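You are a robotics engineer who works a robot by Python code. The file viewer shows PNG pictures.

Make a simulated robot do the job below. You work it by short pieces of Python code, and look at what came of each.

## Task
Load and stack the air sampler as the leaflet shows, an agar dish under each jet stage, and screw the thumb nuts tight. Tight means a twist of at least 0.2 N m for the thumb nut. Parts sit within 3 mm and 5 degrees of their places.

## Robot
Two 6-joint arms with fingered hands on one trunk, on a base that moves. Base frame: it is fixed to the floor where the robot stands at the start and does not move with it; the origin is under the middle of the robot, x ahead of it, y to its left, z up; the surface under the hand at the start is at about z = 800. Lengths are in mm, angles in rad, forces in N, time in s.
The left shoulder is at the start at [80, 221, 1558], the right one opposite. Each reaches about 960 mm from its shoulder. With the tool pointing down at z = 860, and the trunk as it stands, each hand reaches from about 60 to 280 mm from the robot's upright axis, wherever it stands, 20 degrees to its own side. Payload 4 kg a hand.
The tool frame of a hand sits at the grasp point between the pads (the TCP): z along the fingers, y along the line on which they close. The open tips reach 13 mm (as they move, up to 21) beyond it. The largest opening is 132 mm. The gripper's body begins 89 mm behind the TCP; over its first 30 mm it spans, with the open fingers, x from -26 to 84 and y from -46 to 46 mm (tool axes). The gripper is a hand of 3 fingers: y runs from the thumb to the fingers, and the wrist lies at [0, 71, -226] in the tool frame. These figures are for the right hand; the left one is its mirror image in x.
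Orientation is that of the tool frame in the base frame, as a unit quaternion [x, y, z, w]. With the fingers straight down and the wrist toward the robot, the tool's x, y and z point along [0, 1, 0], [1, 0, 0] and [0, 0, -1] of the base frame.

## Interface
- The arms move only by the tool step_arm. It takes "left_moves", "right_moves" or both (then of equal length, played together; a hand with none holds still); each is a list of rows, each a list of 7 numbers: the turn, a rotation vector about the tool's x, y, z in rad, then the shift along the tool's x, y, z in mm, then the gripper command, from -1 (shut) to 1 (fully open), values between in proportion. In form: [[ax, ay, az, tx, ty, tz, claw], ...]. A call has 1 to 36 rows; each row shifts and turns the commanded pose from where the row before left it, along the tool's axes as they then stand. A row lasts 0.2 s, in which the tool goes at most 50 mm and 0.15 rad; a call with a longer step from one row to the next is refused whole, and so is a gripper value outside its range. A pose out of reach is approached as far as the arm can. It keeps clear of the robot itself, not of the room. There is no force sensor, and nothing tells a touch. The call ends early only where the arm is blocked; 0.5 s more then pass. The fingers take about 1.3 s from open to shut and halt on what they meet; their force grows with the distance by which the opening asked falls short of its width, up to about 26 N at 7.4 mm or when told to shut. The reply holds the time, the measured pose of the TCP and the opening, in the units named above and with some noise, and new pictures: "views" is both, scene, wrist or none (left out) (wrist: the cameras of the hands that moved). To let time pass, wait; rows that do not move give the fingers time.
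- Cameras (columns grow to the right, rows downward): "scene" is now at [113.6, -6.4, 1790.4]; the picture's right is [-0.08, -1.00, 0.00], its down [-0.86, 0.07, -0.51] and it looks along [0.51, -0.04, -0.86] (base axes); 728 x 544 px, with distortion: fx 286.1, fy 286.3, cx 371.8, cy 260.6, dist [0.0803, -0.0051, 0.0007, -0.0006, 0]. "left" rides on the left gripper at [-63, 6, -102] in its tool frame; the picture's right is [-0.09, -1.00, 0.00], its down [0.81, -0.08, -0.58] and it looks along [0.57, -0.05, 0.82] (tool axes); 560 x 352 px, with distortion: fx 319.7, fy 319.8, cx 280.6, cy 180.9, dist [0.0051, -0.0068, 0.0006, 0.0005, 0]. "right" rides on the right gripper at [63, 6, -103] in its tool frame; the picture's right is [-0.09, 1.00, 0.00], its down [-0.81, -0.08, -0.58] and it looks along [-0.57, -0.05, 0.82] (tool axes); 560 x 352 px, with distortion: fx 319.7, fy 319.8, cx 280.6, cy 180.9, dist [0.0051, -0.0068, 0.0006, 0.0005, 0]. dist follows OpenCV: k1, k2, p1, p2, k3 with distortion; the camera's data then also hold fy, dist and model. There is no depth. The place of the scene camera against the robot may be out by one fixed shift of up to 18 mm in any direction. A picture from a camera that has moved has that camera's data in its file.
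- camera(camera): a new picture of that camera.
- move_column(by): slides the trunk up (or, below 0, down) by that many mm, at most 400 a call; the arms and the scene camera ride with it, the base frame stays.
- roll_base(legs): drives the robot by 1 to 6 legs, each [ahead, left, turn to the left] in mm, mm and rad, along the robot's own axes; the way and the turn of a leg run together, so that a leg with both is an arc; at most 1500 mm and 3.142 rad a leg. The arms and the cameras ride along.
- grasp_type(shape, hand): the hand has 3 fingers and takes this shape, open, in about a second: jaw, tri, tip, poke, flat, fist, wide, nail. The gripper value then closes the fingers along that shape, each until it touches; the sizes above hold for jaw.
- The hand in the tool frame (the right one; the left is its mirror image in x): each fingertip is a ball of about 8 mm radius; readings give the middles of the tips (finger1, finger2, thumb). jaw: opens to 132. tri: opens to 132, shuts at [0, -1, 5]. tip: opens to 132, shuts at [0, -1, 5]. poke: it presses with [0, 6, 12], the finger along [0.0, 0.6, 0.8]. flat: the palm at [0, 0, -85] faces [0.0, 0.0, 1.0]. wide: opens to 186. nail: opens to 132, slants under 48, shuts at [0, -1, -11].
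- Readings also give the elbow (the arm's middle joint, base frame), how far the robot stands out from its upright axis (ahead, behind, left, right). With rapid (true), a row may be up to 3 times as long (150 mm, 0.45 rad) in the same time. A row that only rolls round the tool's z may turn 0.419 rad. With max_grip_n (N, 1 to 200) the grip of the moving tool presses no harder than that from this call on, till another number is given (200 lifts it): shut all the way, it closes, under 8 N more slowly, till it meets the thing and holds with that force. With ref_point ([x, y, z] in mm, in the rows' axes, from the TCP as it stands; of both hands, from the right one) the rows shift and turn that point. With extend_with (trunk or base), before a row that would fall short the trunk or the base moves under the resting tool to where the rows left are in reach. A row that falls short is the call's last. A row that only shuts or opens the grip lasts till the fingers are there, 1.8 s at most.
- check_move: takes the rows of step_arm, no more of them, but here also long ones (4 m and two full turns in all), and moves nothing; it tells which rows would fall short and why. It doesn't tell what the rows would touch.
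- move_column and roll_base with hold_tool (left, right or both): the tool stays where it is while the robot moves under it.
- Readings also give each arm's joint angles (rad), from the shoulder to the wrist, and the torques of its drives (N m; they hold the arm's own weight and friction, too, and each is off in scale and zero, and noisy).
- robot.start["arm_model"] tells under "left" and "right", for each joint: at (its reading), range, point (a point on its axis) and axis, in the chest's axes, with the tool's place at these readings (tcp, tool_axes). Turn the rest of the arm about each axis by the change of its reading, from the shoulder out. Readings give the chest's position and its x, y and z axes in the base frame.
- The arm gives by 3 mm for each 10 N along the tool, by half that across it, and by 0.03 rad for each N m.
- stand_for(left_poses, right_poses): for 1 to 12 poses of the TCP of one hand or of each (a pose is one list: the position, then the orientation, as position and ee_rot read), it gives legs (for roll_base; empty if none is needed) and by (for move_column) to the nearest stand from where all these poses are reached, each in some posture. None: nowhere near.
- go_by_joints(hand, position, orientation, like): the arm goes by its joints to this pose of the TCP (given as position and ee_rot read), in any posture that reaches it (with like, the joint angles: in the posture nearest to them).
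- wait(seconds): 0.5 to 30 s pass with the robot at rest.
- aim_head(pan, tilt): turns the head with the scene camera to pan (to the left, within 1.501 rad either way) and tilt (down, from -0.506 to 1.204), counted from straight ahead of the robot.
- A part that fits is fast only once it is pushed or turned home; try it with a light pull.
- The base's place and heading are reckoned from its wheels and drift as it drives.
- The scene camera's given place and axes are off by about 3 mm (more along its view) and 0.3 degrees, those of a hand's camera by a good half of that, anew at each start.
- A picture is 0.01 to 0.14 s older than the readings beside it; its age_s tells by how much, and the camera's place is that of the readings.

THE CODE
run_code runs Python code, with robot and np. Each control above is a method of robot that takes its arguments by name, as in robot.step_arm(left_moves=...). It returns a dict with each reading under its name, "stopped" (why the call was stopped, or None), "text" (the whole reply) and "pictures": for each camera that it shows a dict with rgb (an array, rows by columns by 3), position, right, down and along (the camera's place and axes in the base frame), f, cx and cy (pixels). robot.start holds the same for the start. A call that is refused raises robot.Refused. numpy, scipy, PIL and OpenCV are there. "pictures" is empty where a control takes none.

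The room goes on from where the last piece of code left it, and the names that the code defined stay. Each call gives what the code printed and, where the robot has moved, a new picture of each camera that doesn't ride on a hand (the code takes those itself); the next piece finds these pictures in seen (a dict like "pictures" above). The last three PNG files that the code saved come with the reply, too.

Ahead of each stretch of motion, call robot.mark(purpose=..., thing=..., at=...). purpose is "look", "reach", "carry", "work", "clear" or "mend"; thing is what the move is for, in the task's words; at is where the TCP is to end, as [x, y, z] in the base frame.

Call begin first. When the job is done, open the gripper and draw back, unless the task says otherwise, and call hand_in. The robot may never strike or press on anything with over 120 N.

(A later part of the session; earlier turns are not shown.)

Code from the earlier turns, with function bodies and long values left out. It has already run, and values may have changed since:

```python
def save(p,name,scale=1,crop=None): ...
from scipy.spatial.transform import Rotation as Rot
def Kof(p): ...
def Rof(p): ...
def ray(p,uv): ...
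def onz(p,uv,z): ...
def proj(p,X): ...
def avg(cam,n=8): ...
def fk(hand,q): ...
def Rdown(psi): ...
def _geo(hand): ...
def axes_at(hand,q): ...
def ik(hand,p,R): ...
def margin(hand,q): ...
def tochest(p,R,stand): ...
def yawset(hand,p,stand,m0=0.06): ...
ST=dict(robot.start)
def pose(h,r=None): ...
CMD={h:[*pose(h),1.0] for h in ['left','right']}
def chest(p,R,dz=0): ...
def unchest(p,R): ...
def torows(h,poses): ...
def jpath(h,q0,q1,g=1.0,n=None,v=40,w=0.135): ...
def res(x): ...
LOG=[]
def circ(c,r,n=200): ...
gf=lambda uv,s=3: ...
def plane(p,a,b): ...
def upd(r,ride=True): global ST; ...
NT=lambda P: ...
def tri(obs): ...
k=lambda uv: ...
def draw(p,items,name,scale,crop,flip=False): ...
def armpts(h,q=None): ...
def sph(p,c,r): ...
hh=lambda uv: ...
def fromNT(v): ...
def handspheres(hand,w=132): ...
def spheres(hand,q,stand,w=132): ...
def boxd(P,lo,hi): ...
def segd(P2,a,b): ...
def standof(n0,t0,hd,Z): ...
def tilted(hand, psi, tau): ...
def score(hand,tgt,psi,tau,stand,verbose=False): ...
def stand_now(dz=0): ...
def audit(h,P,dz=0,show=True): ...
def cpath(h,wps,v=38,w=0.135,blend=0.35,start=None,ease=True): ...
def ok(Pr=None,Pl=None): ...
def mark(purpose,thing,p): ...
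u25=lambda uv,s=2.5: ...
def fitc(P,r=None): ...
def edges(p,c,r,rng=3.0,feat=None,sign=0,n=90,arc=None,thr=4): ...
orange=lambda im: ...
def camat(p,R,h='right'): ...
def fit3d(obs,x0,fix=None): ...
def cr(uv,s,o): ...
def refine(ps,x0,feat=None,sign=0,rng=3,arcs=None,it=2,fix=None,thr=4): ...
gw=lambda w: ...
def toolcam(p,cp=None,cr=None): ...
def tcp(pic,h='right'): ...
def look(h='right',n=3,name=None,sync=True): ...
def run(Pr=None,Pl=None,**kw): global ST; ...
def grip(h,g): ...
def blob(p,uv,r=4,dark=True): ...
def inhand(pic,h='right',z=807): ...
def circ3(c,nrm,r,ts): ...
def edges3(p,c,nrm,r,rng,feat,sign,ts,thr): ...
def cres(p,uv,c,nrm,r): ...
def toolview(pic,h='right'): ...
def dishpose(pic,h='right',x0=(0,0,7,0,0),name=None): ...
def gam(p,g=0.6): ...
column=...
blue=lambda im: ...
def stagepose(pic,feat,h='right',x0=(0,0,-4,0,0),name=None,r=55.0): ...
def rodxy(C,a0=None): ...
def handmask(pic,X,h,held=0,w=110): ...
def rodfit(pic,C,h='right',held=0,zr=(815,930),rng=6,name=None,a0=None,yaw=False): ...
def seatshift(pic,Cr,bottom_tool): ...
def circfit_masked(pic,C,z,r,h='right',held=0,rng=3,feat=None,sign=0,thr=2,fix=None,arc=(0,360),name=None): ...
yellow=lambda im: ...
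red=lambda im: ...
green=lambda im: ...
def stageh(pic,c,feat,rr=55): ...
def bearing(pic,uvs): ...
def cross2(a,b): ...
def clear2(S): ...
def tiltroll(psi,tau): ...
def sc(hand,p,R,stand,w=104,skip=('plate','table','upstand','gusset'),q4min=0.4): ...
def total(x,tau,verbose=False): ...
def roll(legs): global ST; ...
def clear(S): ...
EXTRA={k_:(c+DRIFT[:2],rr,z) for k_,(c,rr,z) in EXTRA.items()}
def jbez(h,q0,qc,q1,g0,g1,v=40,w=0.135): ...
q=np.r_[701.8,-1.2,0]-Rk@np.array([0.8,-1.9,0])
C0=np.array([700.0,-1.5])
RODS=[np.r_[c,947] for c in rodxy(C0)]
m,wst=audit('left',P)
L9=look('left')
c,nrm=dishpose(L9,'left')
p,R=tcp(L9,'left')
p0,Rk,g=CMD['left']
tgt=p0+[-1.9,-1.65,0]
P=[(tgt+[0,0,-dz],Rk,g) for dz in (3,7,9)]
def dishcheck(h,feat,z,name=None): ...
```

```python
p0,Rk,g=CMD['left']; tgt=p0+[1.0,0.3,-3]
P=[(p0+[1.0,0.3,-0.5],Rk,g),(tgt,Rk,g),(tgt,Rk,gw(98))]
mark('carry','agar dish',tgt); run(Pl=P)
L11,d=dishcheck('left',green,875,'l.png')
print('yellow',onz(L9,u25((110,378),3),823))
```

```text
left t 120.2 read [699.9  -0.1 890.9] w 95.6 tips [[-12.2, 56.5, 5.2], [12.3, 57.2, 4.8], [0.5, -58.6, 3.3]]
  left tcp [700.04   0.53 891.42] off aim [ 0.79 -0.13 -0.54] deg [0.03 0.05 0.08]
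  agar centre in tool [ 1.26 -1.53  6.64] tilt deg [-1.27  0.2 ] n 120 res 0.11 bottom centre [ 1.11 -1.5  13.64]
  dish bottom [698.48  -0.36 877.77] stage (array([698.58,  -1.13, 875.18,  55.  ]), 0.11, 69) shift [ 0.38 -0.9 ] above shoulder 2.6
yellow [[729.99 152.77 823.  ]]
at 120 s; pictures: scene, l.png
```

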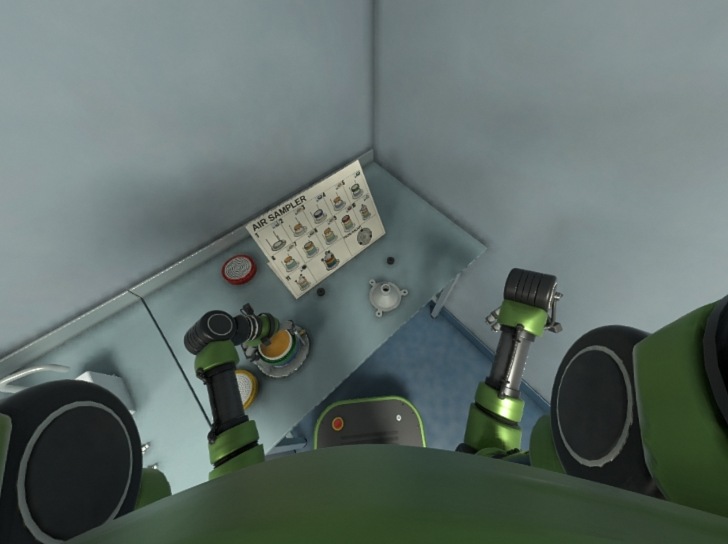

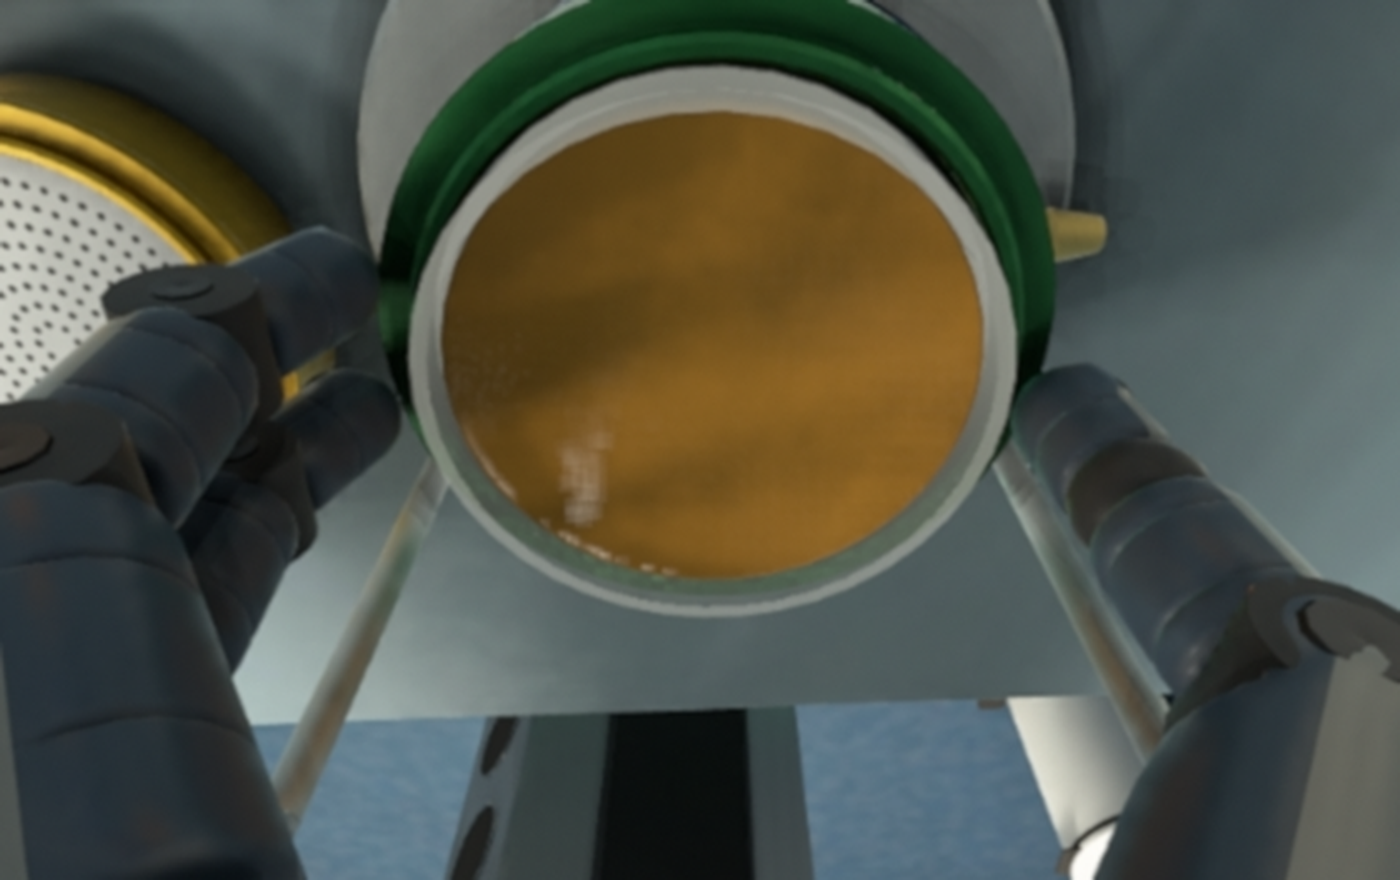

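```python
_hm=handmask
NOMASK=[False]
def handmask(pic,X,h,held=0,w=110):
    return np.ones(len(X),bool) if NOMASK[0] else _hm(pic,X,h,held,w)
def rodfitL(pic,C,zr,name=None,rng=2.5):
    NOMASK[0]=True
    try: return rodfit(pic,C,'left',zr=zr,rng=rng,name=name)
    finally: NOMASK[0]=False
Cr=rodfitL(L11,[698.6,-1.1],(885,922),'a.png'); print('green - rods',np.array([698.58,-1.13])-Cr)
print('plate',circfit_masked(gam(L11,0.8),[698.6,-1.1],811,80,'left',held=45,sign=-1,fix={3:80},thr=1.5))
YE=np.array([729.5,152.6,817.5]); p0,Rk,g=CMD['left']
P=cpath('left',[(np.array([700.5,0,974.]),Rdown(66),gw(98),36),(np.array([728,115,966.]),Rdown(100),gw(120),40),(YE+[0,0,68],Rdown(115),gw(126),36)]); m,wst=audit('left',P)
audit('left',[(YE,Rdown(115),gw(124))])
if m>0.05 and min(v for k_,v in wst.items() if k_!='stack')>10 and ok(Pl=P):
    mark('reach','yellow jet stage',P[-1][0]); run(Pl=P)
    L12=look('left',name='l.png'); print(refine([L12],[*YE[:2],822,55],yellow,-1,7,arcs=[(115,295)],fix={3:55},it=3))
```

```text
rod [682.84  66.9 ] shift 1.20 r 2.8 score 5.61 n 25
   rod [647.6  -48.75] shift 1.20 r 3.1 score 3.29 n 25
  centre [698.19  -2.45] res [0. 0.] 
green - rods [0.39 1.32]
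plate (array([698.26,  -1.53, 814.12,  80.  ]), 0.09, 49)
left 11 rows; joint margin 0.26 (j4) max dq 0.12 {'rods': 11, 'table': 72, 'stack': 8, 'yellow': 46}
left 1 rows; joint margin 0.66 (j2) max dq 0.00 {'rods': 53, 'table': 4, 'stack': 38, 'yellow': 3}
left hand would fall short: row 6, 7, 8, 9, 10, 11 (row 6: the arm would meet the robot's body; short by 27.0 mm and 0.14 rad; the last pose is in reach with the trunk moved by 50.0 mm; with extend_with the robot looks for a place from which the rows are in reach)
left fingertips at the last pose, as now bent (base frame): [[718.0, 209.0, 878.0], [696.0, 199.0, 878.0], [756.0, 99.0, 879.0]]
at 120 s; pictures: scene, a.png
```

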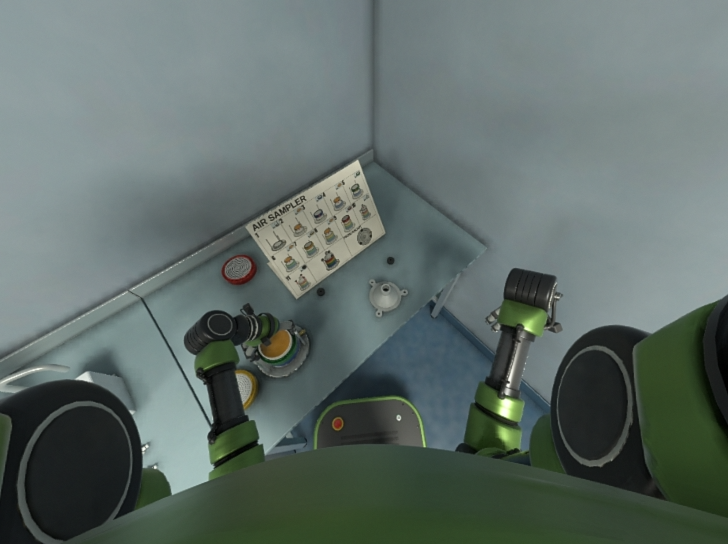

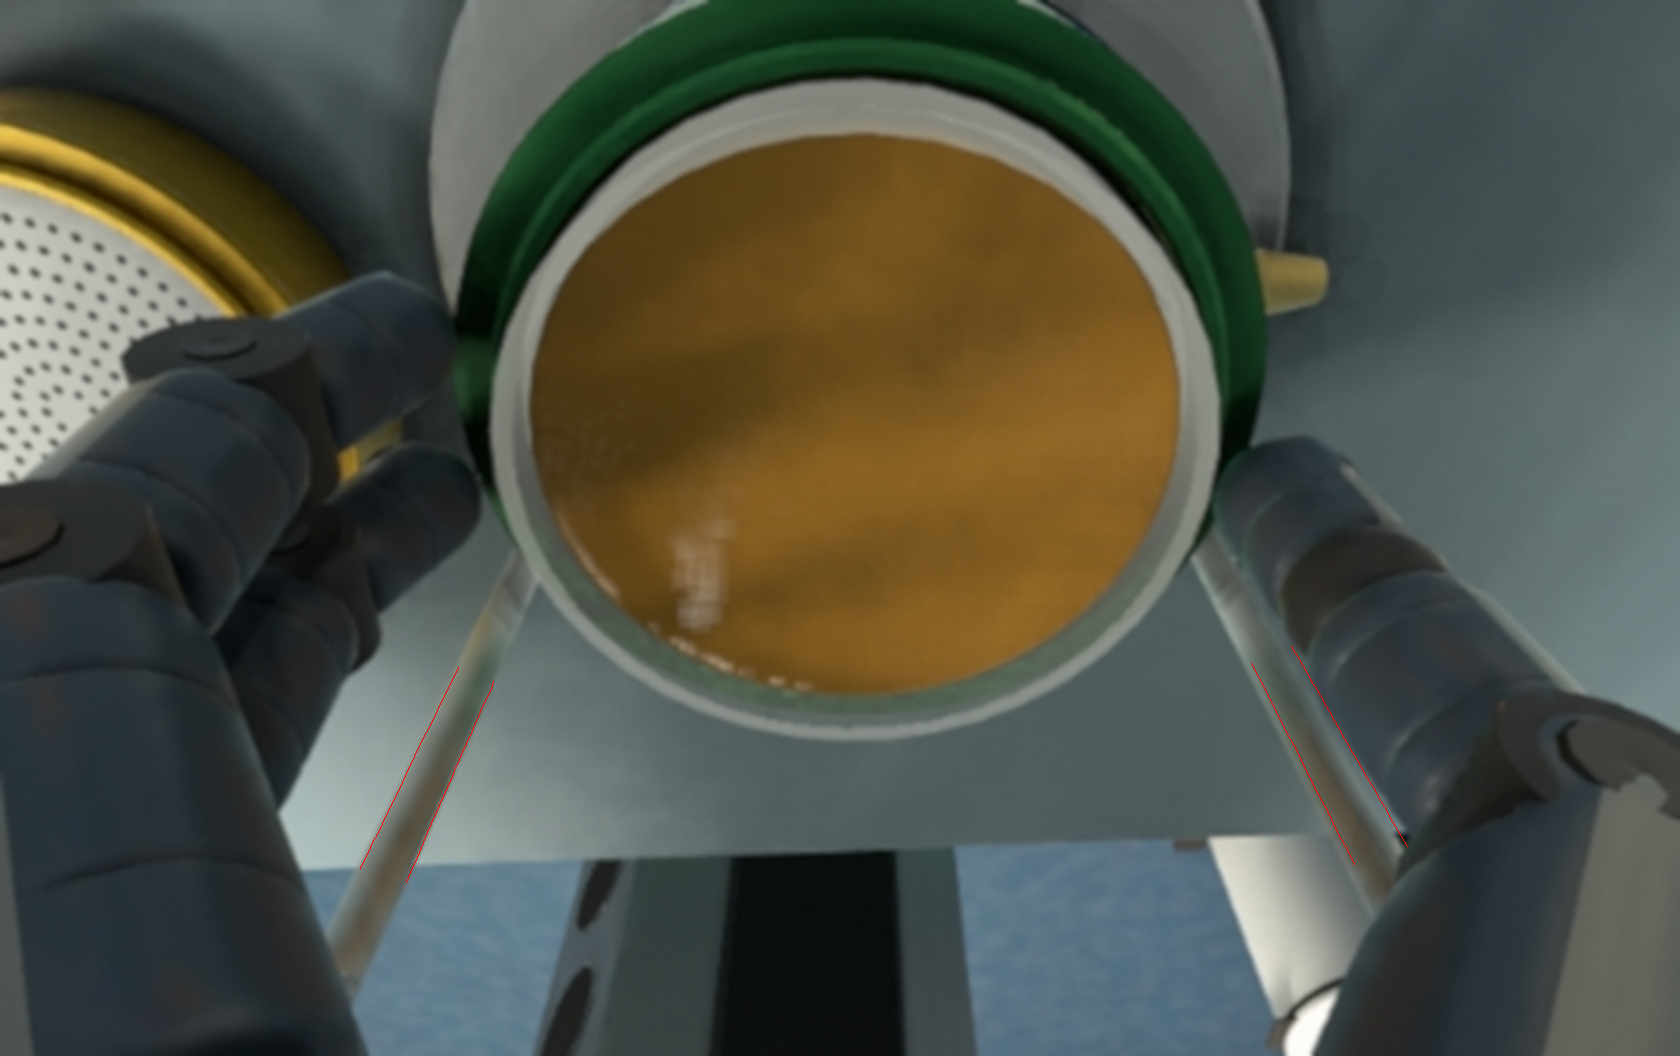

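```python
mark('clear','agar dish',CMD['left'][0]+[0,0,80]); column(80)
L12=look('left',sync=False,name='a.png')
for psi,mid in [(115,(728,115,962)),(105,(735,115,962)),(95,(740,115,962))]:
    P=cpath('left',[(np.array(mid,float),Rdown(psi-15),gw(120),40),(YE+[0,0,68],Rdown(psi),gw(126),36)]); m,wst=audit('left',P); o=ok(Pl=P+[(YE,Rdown(psi),gw(124))]); print(psi,o)
    audit('left',[(YE,Rdown(psi),gw(124))])
    if o: break
```

```text
{'time': 121.7, 'stopped': None, 'chest position': [295.1, 117.0, 1570.2], 'right_position': [187.5, -392.3, 1068.3], 'left_position': [701.3, 1.3, 969.3]}
  left tcp [700.8    0.51 969.94] off aim [ 0.76 -0.02 -1.48] deg [ 0.04  0.1  -0.1 ]
left 9 rows; joint margin 0.47 (j6) max dq 0.11 {'rods': 22, 'table': 72, 'stack': 36, 'yellow': 46}
left hand would fall short: row 4, 5, 6, 7, 8, 9, 10 (row 4: the arm would meet the robot's body; short by 13.0 mm and 0.07 rad; another posture of the arm reaches the last pose; with extend_with the robot looks for a place from which the rows are in reach)
left fingertips at the last pose, as now bent (base frame): [[717.0, 208.0, 810.0], [695.0, 198.0, 810.0], [755.0, 98.0, 811.0]]
115 False
left 1 rows; joint margin 0.74 (j2) max dq 0.00 {'rods': 52, 'table': 4, 'stack': 37, 'yellow': 2}
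left 8 rows; joint margin 0.46 (j6) max dq 0.15 {'rods': 23, 'table': 72, 'stack': 28, 'yellow': 45}
left hand would fall short: row 5, 6, 7, 8, 9 (row 5: the arm would meet the robot's body; short by 19.0 mm and 0.07 rad; another posture of the arm reaches the last pose; with extend_with the robot looks for a place from which the rows are in reach)
left fingertips at the last pose, as now bent (base frame): [[727.0, 210.0, 810.0], [703.0, 204.0, 810.0], [745.0, 95.0, 812.0]]
105 False
left 1 rows; joint margin 0.77 (j2) max dq 0.00 {'rods': 47, 'table': 4, 'stack': 29, 'yellow': 2}
left 8 rows; joint margin 0.36 (j6) max dq 0.15 {'rods': 24, 'table': 72, 'stack': 22, 'yellow': 45}
95 True
left 1 rows; joint margin 0.70 (j6) max dq 0.00 {'rods': 36, 'table': 4, 'stack': 21, 'yellow': 1}
at 122 s; pictures: scene, a.png
```

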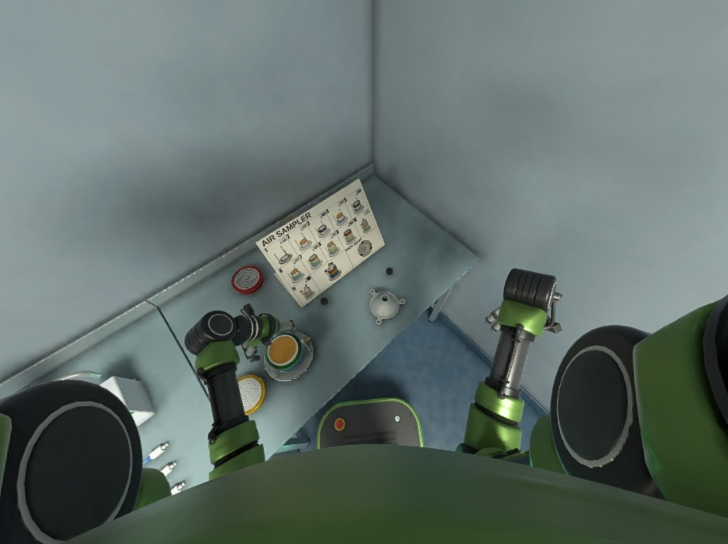

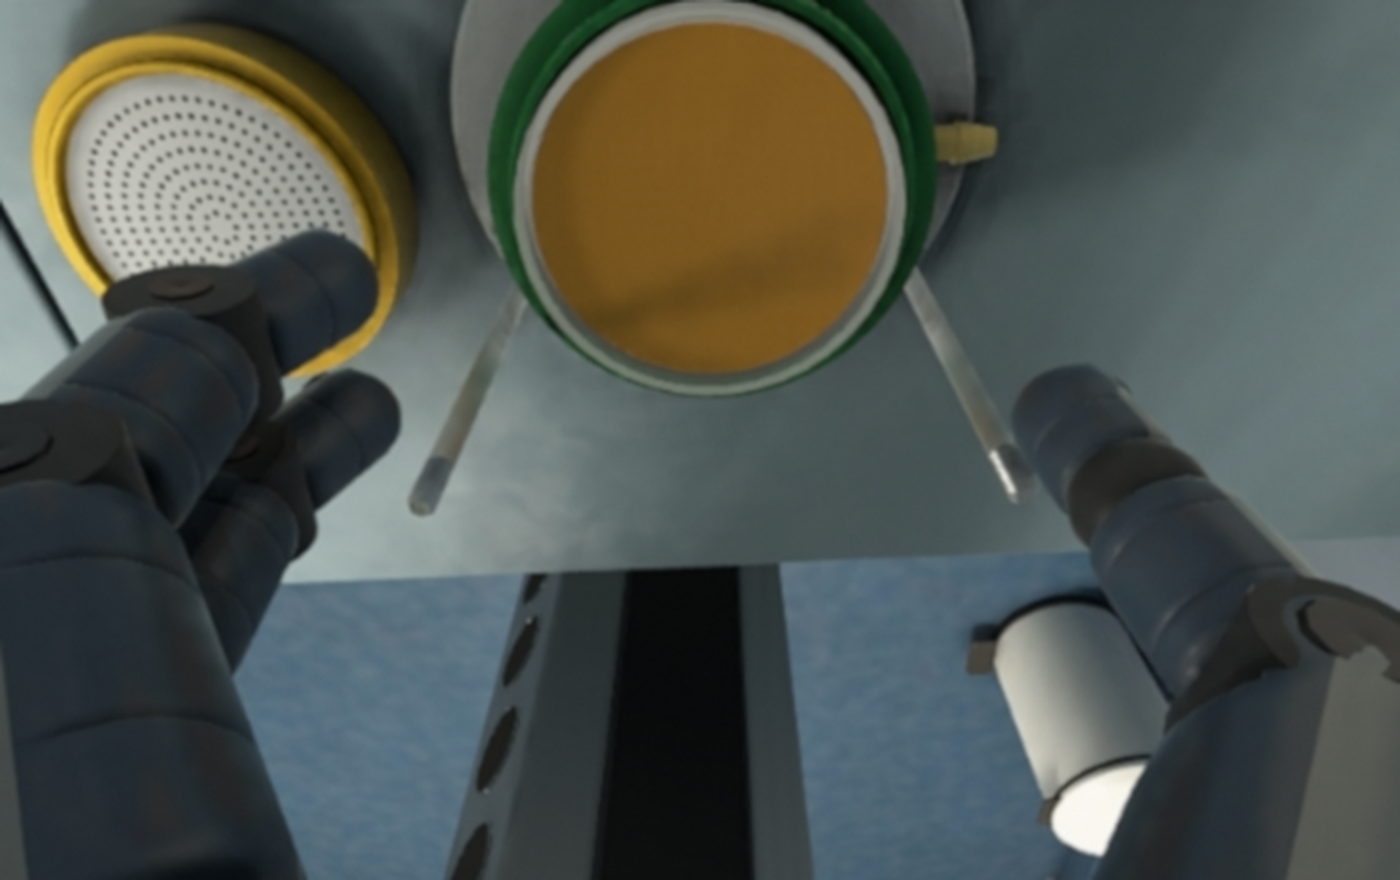

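```python
EXTRA['baseplate']=(C0,81,812.5); EXTRA['stack']=(C0,56,892)
P=cpath('left',[(np.array([740,115,962.]),Rdown(80),gw(118),40),(YE+[0,0,62],Rdown(96),gw(120),36)]); m,wst=audit('left',P)
if ok(Pl=P+[(YE,Rdown(96),gw(120))]):
    mark('reach','yellow jet stage',P[-1][0]); run(Pl=P)
    L13=look('left',name='l.png'); x=refine([L13],[*YE[:2],822,55],yellow,-1,7,arcs=[(96,276)],fix={3:55},it=3); print(x)
    audit('left',[(np.r_[x[0][:2],820],Rdown(96),gw(119))])
```

```text
left 8 rows; joint margin 0.36 (j6) max dq 0.16 {'rods': 24, 'table': 66, 'stack': 17, 'yellow': 39, 'baseplate': 54}
left t 124.0 read [729.2 152.7 879.5] w 116.8 tips [[-12.4, 68.0, 5.1], [11.9, 68.0, 4.9], [0.1, -68.3, 4.6]]
  left tcp [729.36 151.1  879.17] off aim [-0.14 -1.5  -0.33] deg [-0.19  0.21 -0.19]
(array([725.85, 153.31, 823.31,  55.  ]), 0.08, [90])
left 1 rows; joint margin 0.70 (j6) max dq 0.00 {'rods': 34, 'table': 6, 'stack': 23, 'yellow': 1, 'baseplate': 2}
at 124 s; pictures: scene, l.png
```

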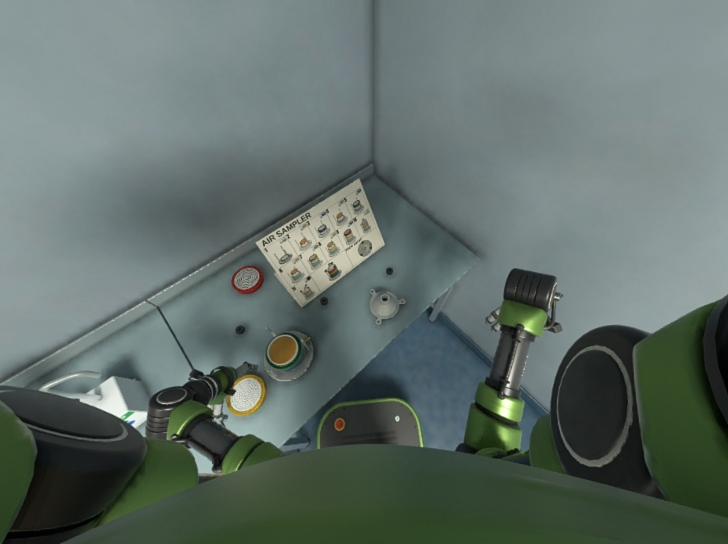

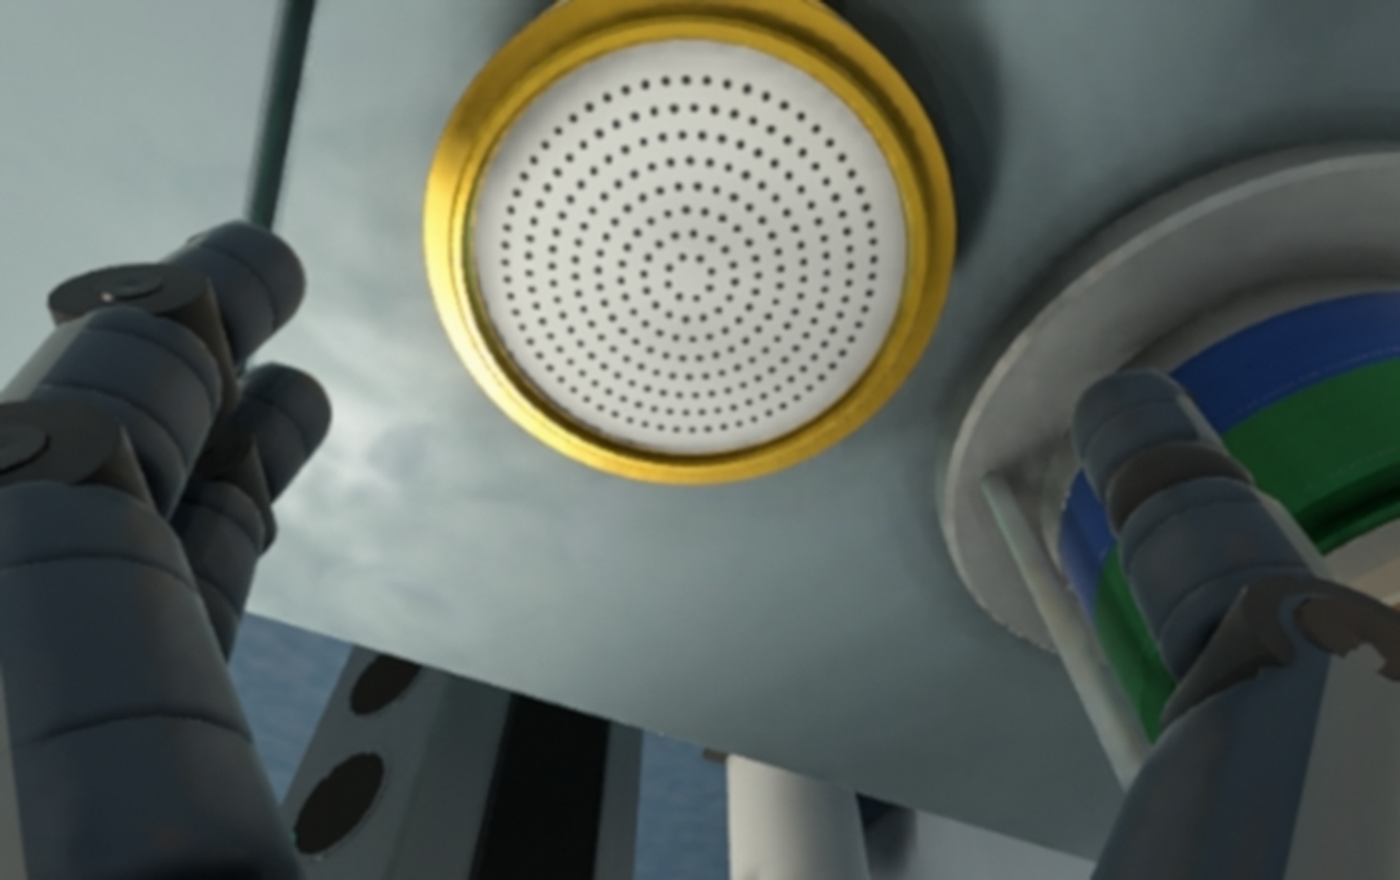

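```python
G=np.array([726.6,154.2,820.5]); Rk=Rot.from_rotvec(np.radians([0.1,-0.1,0])).as_matrix()@CMD['left'][1]
P=cpath('left',[(G+[0,0,26],Rk,gw(120),25),(G,Rk,gw(120),12)]); m,wst=audit('left',P)
mark('reach','yellow jet stage',G); run(Pl=P+[(G,Rk,gw(103))])
L14=look('left',sync=False); c,nrm=stagepose(L14,yellow,'left',name='a.png')
if abs(c[0])<4 and abs(c[1])<4:
    P=cpath('left',[(G+[2,2,35],Rk,gw(103),18)])
    mark('carry','yellow jet stage',P[-1][0]); run(Pl=P)
    L15=look('left',sync=False); stagepose(L15,yellow,'left',name='l.png')
```

```text
left 6 rows; joint margin 0.59 (j6) max dq 0.06 {'rods': 35, 'table': 7, 'stack': 23, 'yellow': 2, 'baseplate': 3}
left t 126.9 read [726.9 154.  819.7] w 106.8 tips [[-11.9, 59.7, 5.9], [12.2, 60.5, 5.6], [-0.2, -59.2, 5.0]]
  left tcp [727.34 154.83 820.29] off aim [ 0.74  0.63 -0.21] deg [-0.03  0.14  0.19]
  shoulder centre in tool [ 0.21  1.18 -3.57] tilt deg [-0.19  0.13] n 50 50 40 res 0.06 bottom centre [ 0.14  1.23 18.43]
left t 128.1 read [728.3 157.5 853.1] w 105.1 tips [[-12.4, 61.0, 5.1], [11.3, 60.5, 5.1], [-0.5, -59.9, 4.0]]
  left tcp [729.35 157.36 853.6 ] off aim [ 0.75  1.16 -1.9 ] deg [-0.13  0.13  0.18]
  shoulder centre in tool [ 0.17  1.08 -3.9 ] tilt deg [0.04 0.21] n 50 50 40 res 0.05 bottom centre [ 0.18  1.16 18.1 ]
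at 128 s; pictures: scene, a.png, l.png
```

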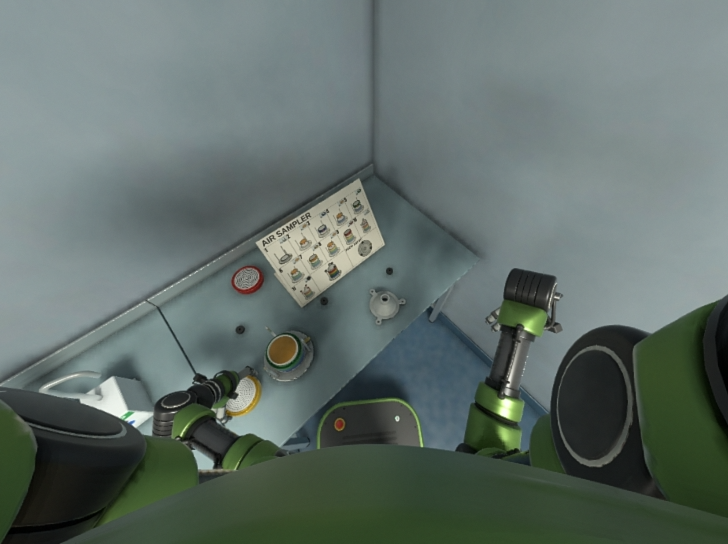

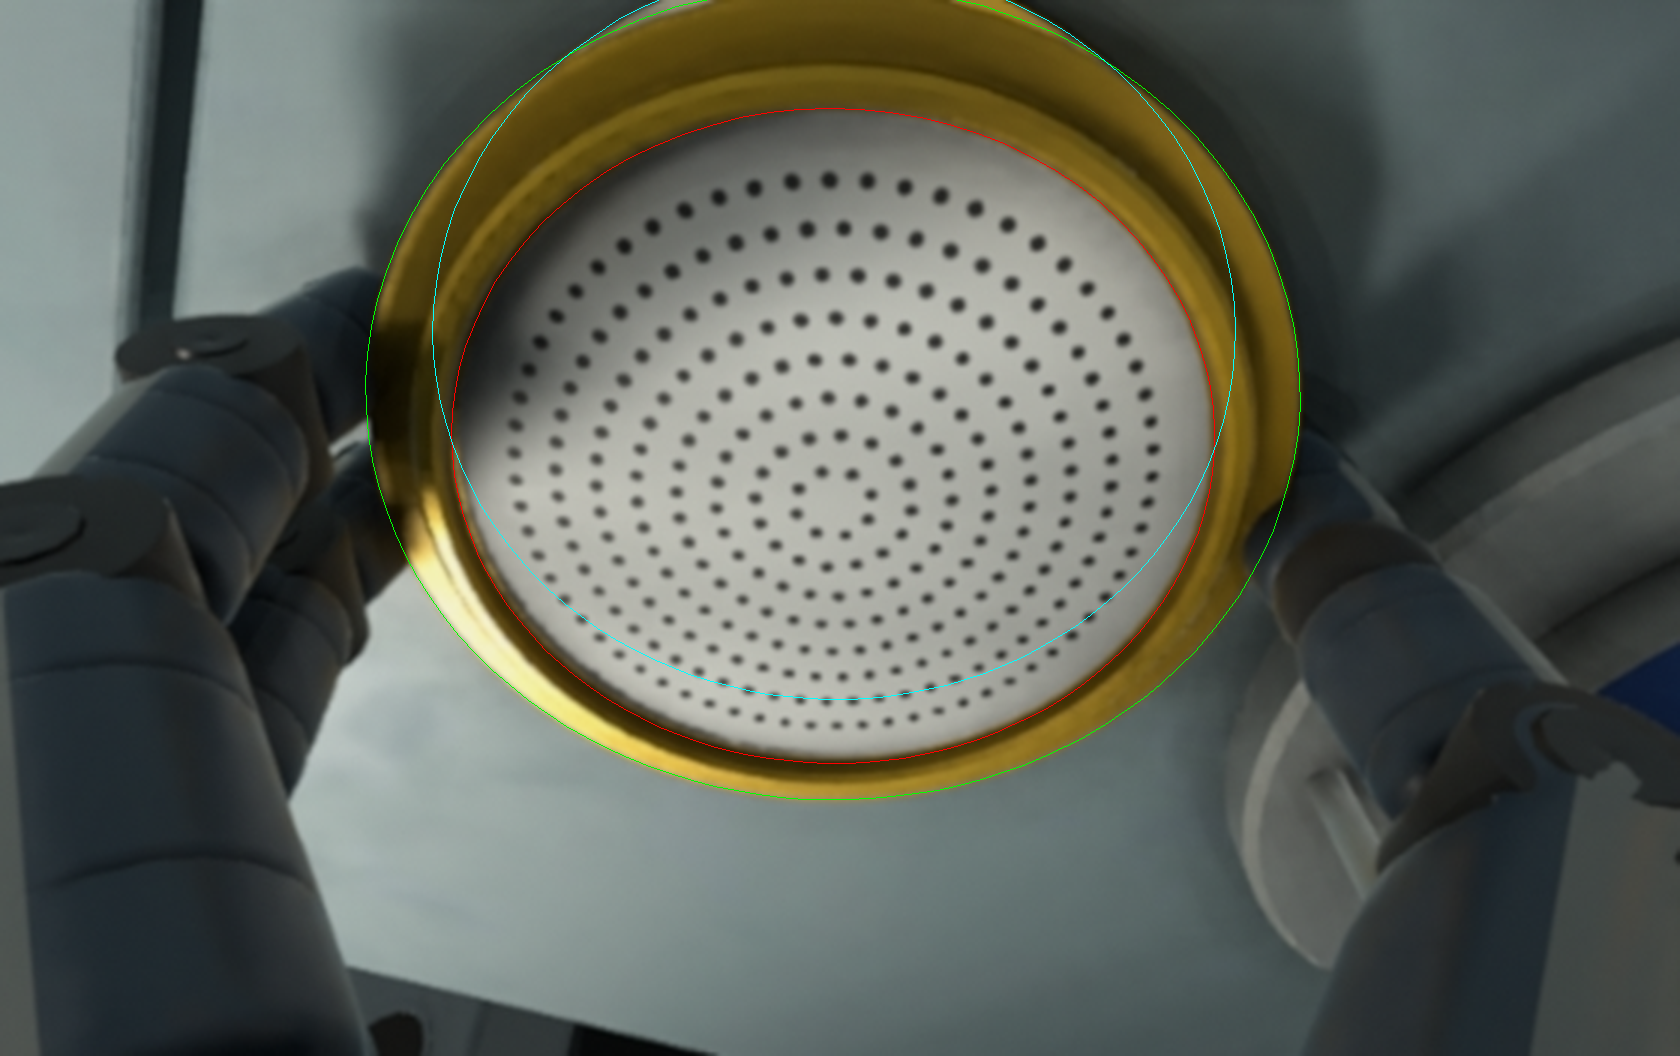

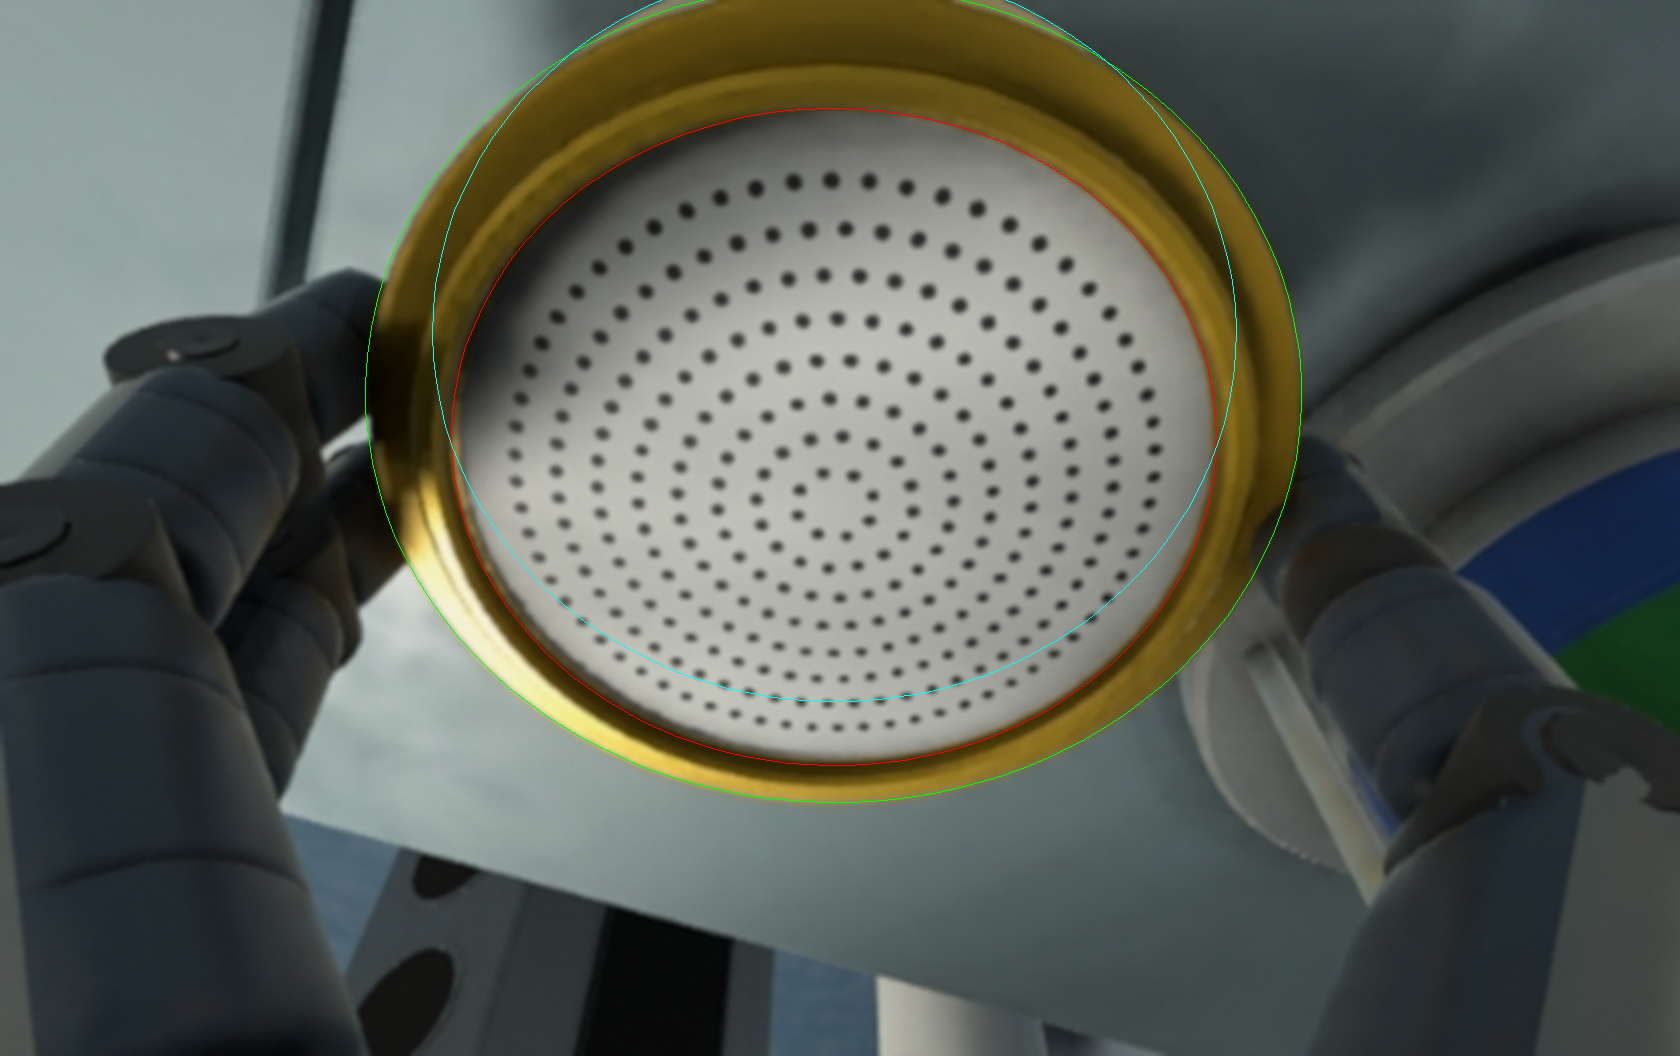

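```python
import inspect
print(CMD['left'], CMD['right'])
print({k:(v if not isinstance(v,(dict,str)) else type(v)) for k,v in ST.items()} if isinstance(ST,dict) else ST)
print(EXTRA, RODS)
pic=robot.camera(camera='scene')
print(pic.keys())
```

```text
[array([728.6, 156.2, 855.5]), array([[-0.99, -0.1 , -0.  ],
       [-0.1 ,  0.99, -0.  ],
       [ 0.  , -0.  , -1.  ]]), 0.5606060606060606] [array([ 183.39, -393.92, 1073.  ]), array([[-0.86,  0.5 ,  0.  ],
       [ 0.5 ,  0.86,  0.  ],
       [ 0.  ,  0.  , -1.  ]]), 0.5151515151515151]
{'stopped': None, 'text': <class 'str'>, 'time': 128.1, 'left_position': [728.3, 157.5, 853.1], 'left_ee_rot': [-0.051, 0.999, -0.002, -0.002], 'left_width': 105.1, 'left_shape': <class 'str'>, 'left_fingertips': [[-12.4, 61.0, 5.1], [11.3, 60.5, 5.1], [-0.5, -59.9, 4.0]], 'left_joint angles': [1.089, -0.398, 0.0, 1.688, 0.71, -1.412, 1.328], 'left_joint torques': [0.9, 3.82, 2.18, 9.56, -0.07, 0.04, 0.48], 'left_elbow': [410.0, 168.8, 1211.6], 'right_position': [186.7, -391.7, 1068.9], 'right_ee_rot': [0.261, 0.965, 0.0, 0.0], 'right_width': 101.6, 'right_shape': <class 'str'>, 'right_fingertips': [[12.0, 57.8, 6.2], [-11.5, 58.5, 5.4], [0.3, -59.7, 4.2]], 'right_joint angles': [0.463, -0.311, 0.0, 2.265, -0.449, -1.412, -2.464], 'right_joint torques': [-0.81, 4.93, 1.58, 9.72, -0.35, 0.57, 0.16], 'right_elbow': [155.3, -3.8, 1202.0], 'trunk travel left (down, up)': [-824.0, 16.0], 'robot x, y, heading': [294.6, 115.2, -0.906], 'stands out': [380.0, 290.0, 462.0, 475.0], 'chest position': [295.2, 117.0, 1570.1], 'chest axes': [[0.6183, -0.7859, -0.0007], [0.7859, 0.6183, 0.0], [0.0004, -0.0006, 1.0]], 'head pan, tilt': [-0.084, 1.028], 'pictures': <class 'dict'>, 'arm_model': <class 'dict'>, "left joints allow a turn about the tool's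 z of": [1.396, -0.524], "right joints allow a turn about the tool's z of": [0.873, -0.349]}
{'red': (array([1021., -128.]), 55, 828), 'stack': (array([700. ,  -1.5]), 56, 892), 'yellow': (array([731.7, 155. ]), 55, 828), 'nut1': (array([902.5,  24. ]), 13, 815), 'baseplate': (array([700. ,  -1.5]), 81, 812.5)} [array([766.77, -21.85, 947.  ]), array([684.24,  66.5 , 947.  ]), array([649.  , -49.15, 947.  ])]
dict_keys(['stopped', 'text', 'taken', 'pictures'])
at 128 s; pictures: none, as the robot has not moved
```

```python
pic=avg('scene',4)
save(pic,'s.png',2)
print(LOG[-8:] if isinstance(LOG,list) else LOG)
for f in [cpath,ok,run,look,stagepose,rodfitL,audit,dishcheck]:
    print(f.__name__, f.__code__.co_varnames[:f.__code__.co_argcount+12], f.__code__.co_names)
```

```text
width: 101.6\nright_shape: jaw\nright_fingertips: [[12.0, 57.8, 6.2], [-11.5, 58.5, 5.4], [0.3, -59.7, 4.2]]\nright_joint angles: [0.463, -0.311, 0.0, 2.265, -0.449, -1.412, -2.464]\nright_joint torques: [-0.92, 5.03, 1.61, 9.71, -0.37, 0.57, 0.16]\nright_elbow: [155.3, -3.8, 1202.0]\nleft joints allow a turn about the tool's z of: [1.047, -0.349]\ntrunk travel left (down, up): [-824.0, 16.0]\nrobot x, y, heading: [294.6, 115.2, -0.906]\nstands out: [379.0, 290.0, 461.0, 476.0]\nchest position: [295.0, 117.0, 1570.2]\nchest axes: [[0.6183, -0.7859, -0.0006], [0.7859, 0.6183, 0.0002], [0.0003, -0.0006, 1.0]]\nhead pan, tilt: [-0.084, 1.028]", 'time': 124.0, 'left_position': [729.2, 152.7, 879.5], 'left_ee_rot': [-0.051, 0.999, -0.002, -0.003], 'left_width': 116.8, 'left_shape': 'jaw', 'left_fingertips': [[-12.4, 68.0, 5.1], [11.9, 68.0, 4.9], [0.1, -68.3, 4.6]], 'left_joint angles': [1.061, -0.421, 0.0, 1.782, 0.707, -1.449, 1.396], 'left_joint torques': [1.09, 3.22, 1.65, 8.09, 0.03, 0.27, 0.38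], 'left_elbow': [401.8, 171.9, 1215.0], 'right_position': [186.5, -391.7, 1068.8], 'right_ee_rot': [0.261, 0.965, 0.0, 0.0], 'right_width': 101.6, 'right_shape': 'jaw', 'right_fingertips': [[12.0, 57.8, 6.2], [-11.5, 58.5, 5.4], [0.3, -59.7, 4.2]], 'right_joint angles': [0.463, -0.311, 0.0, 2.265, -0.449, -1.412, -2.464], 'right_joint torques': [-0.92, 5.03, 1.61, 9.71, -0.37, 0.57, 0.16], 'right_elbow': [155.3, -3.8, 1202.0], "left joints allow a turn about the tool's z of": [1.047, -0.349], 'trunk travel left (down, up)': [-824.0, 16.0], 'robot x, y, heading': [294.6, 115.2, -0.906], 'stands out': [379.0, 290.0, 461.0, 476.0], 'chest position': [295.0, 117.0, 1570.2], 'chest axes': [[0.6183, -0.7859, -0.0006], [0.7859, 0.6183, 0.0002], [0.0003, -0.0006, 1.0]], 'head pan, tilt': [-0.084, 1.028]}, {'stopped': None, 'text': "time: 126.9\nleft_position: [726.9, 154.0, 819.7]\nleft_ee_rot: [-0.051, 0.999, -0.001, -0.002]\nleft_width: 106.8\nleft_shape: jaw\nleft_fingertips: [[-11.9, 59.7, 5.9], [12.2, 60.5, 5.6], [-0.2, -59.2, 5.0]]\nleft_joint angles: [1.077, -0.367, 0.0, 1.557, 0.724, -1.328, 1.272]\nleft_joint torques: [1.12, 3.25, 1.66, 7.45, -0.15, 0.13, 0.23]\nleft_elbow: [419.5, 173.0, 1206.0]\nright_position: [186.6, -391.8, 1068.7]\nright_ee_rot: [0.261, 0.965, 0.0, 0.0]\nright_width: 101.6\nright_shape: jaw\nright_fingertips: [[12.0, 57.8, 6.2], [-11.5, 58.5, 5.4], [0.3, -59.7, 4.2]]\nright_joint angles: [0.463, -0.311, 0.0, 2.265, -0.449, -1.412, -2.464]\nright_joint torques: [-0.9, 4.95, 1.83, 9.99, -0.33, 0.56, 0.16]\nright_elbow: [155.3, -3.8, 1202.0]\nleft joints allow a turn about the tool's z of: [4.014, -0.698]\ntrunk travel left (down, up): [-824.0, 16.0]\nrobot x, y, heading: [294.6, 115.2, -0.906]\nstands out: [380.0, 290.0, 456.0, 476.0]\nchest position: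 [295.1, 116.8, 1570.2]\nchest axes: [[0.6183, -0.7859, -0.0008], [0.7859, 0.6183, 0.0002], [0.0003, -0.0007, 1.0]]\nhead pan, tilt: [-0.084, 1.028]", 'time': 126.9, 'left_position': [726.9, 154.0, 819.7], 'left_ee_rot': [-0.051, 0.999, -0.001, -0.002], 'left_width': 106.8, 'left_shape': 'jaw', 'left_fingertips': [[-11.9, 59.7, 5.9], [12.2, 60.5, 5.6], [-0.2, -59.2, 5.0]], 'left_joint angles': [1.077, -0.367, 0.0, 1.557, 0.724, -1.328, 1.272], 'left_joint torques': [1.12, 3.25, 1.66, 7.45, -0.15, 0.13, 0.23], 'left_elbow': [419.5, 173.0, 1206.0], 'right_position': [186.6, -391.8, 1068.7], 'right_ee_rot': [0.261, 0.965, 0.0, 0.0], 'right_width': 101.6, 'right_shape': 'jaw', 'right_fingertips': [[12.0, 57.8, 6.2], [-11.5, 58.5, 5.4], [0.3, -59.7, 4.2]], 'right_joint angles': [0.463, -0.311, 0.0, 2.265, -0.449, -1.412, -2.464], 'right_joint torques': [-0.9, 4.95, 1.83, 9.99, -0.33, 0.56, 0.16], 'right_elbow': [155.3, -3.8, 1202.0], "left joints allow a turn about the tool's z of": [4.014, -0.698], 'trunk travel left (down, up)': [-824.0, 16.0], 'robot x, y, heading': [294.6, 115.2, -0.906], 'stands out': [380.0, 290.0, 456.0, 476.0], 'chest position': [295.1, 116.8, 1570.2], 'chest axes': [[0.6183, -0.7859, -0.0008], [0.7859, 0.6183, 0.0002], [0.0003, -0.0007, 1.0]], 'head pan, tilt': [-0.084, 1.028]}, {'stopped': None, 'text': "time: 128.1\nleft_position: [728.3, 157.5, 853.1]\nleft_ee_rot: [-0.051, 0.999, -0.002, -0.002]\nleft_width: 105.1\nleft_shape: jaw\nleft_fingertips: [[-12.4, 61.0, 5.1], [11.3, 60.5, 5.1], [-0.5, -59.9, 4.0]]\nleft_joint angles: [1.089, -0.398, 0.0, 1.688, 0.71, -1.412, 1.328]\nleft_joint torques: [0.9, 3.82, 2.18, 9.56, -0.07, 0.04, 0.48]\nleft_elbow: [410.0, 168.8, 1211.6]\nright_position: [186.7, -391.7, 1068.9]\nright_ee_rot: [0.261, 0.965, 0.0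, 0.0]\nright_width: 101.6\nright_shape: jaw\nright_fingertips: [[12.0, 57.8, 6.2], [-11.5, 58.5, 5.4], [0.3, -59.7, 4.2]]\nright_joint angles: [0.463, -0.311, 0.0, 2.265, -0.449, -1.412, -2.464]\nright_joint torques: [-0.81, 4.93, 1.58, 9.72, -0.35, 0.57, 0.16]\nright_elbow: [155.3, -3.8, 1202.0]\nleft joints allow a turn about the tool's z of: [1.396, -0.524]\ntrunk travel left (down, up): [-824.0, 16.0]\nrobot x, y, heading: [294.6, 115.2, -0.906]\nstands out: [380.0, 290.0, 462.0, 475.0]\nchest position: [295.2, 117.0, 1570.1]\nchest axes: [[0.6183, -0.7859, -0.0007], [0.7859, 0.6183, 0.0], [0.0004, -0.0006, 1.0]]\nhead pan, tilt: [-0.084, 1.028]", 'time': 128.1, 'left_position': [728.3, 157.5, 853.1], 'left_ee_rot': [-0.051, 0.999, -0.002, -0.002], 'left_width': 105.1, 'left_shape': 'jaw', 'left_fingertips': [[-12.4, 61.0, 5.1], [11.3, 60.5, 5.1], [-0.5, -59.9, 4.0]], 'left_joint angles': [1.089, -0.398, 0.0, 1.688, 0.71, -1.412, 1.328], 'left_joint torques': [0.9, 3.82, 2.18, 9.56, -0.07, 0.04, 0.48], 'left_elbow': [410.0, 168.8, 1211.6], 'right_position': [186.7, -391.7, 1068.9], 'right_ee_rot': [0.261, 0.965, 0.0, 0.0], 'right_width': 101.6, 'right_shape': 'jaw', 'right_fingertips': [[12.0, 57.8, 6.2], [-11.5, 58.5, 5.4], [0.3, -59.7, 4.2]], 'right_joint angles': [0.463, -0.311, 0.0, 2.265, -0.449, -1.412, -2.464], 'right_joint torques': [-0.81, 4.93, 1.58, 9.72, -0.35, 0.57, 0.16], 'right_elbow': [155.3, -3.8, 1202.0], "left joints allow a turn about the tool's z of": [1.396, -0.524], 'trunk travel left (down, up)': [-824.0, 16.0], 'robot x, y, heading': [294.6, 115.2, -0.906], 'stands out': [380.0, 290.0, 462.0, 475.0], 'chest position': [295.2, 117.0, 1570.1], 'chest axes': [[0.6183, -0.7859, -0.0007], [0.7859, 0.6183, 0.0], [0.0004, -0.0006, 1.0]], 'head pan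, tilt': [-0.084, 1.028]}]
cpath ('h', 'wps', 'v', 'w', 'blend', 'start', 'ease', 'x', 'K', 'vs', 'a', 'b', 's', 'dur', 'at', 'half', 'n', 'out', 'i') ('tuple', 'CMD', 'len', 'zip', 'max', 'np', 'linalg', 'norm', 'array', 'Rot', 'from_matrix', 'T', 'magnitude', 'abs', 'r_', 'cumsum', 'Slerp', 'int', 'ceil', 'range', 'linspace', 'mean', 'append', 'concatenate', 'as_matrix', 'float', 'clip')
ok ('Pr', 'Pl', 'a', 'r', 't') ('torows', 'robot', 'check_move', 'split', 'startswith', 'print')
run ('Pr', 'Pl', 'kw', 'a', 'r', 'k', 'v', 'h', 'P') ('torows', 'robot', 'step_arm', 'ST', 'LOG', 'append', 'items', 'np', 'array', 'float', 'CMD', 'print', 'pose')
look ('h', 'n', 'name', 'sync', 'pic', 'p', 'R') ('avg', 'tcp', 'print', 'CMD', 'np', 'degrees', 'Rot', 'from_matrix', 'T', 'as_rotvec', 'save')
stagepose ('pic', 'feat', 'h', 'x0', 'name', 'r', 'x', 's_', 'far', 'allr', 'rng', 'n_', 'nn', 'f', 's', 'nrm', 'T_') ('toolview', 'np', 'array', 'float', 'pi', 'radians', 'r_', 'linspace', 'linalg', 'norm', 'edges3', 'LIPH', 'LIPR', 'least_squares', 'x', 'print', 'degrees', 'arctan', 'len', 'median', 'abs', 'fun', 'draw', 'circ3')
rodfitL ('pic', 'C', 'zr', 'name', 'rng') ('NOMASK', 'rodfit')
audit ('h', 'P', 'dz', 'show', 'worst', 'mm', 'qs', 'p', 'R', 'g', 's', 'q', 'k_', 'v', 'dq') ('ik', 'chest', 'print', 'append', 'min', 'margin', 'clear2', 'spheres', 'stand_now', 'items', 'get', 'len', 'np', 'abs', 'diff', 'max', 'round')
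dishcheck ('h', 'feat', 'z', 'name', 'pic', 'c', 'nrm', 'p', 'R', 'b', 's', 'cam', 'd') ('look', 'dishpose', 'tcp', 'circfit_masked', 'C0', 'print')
at 128 s; pictures: s.png
```

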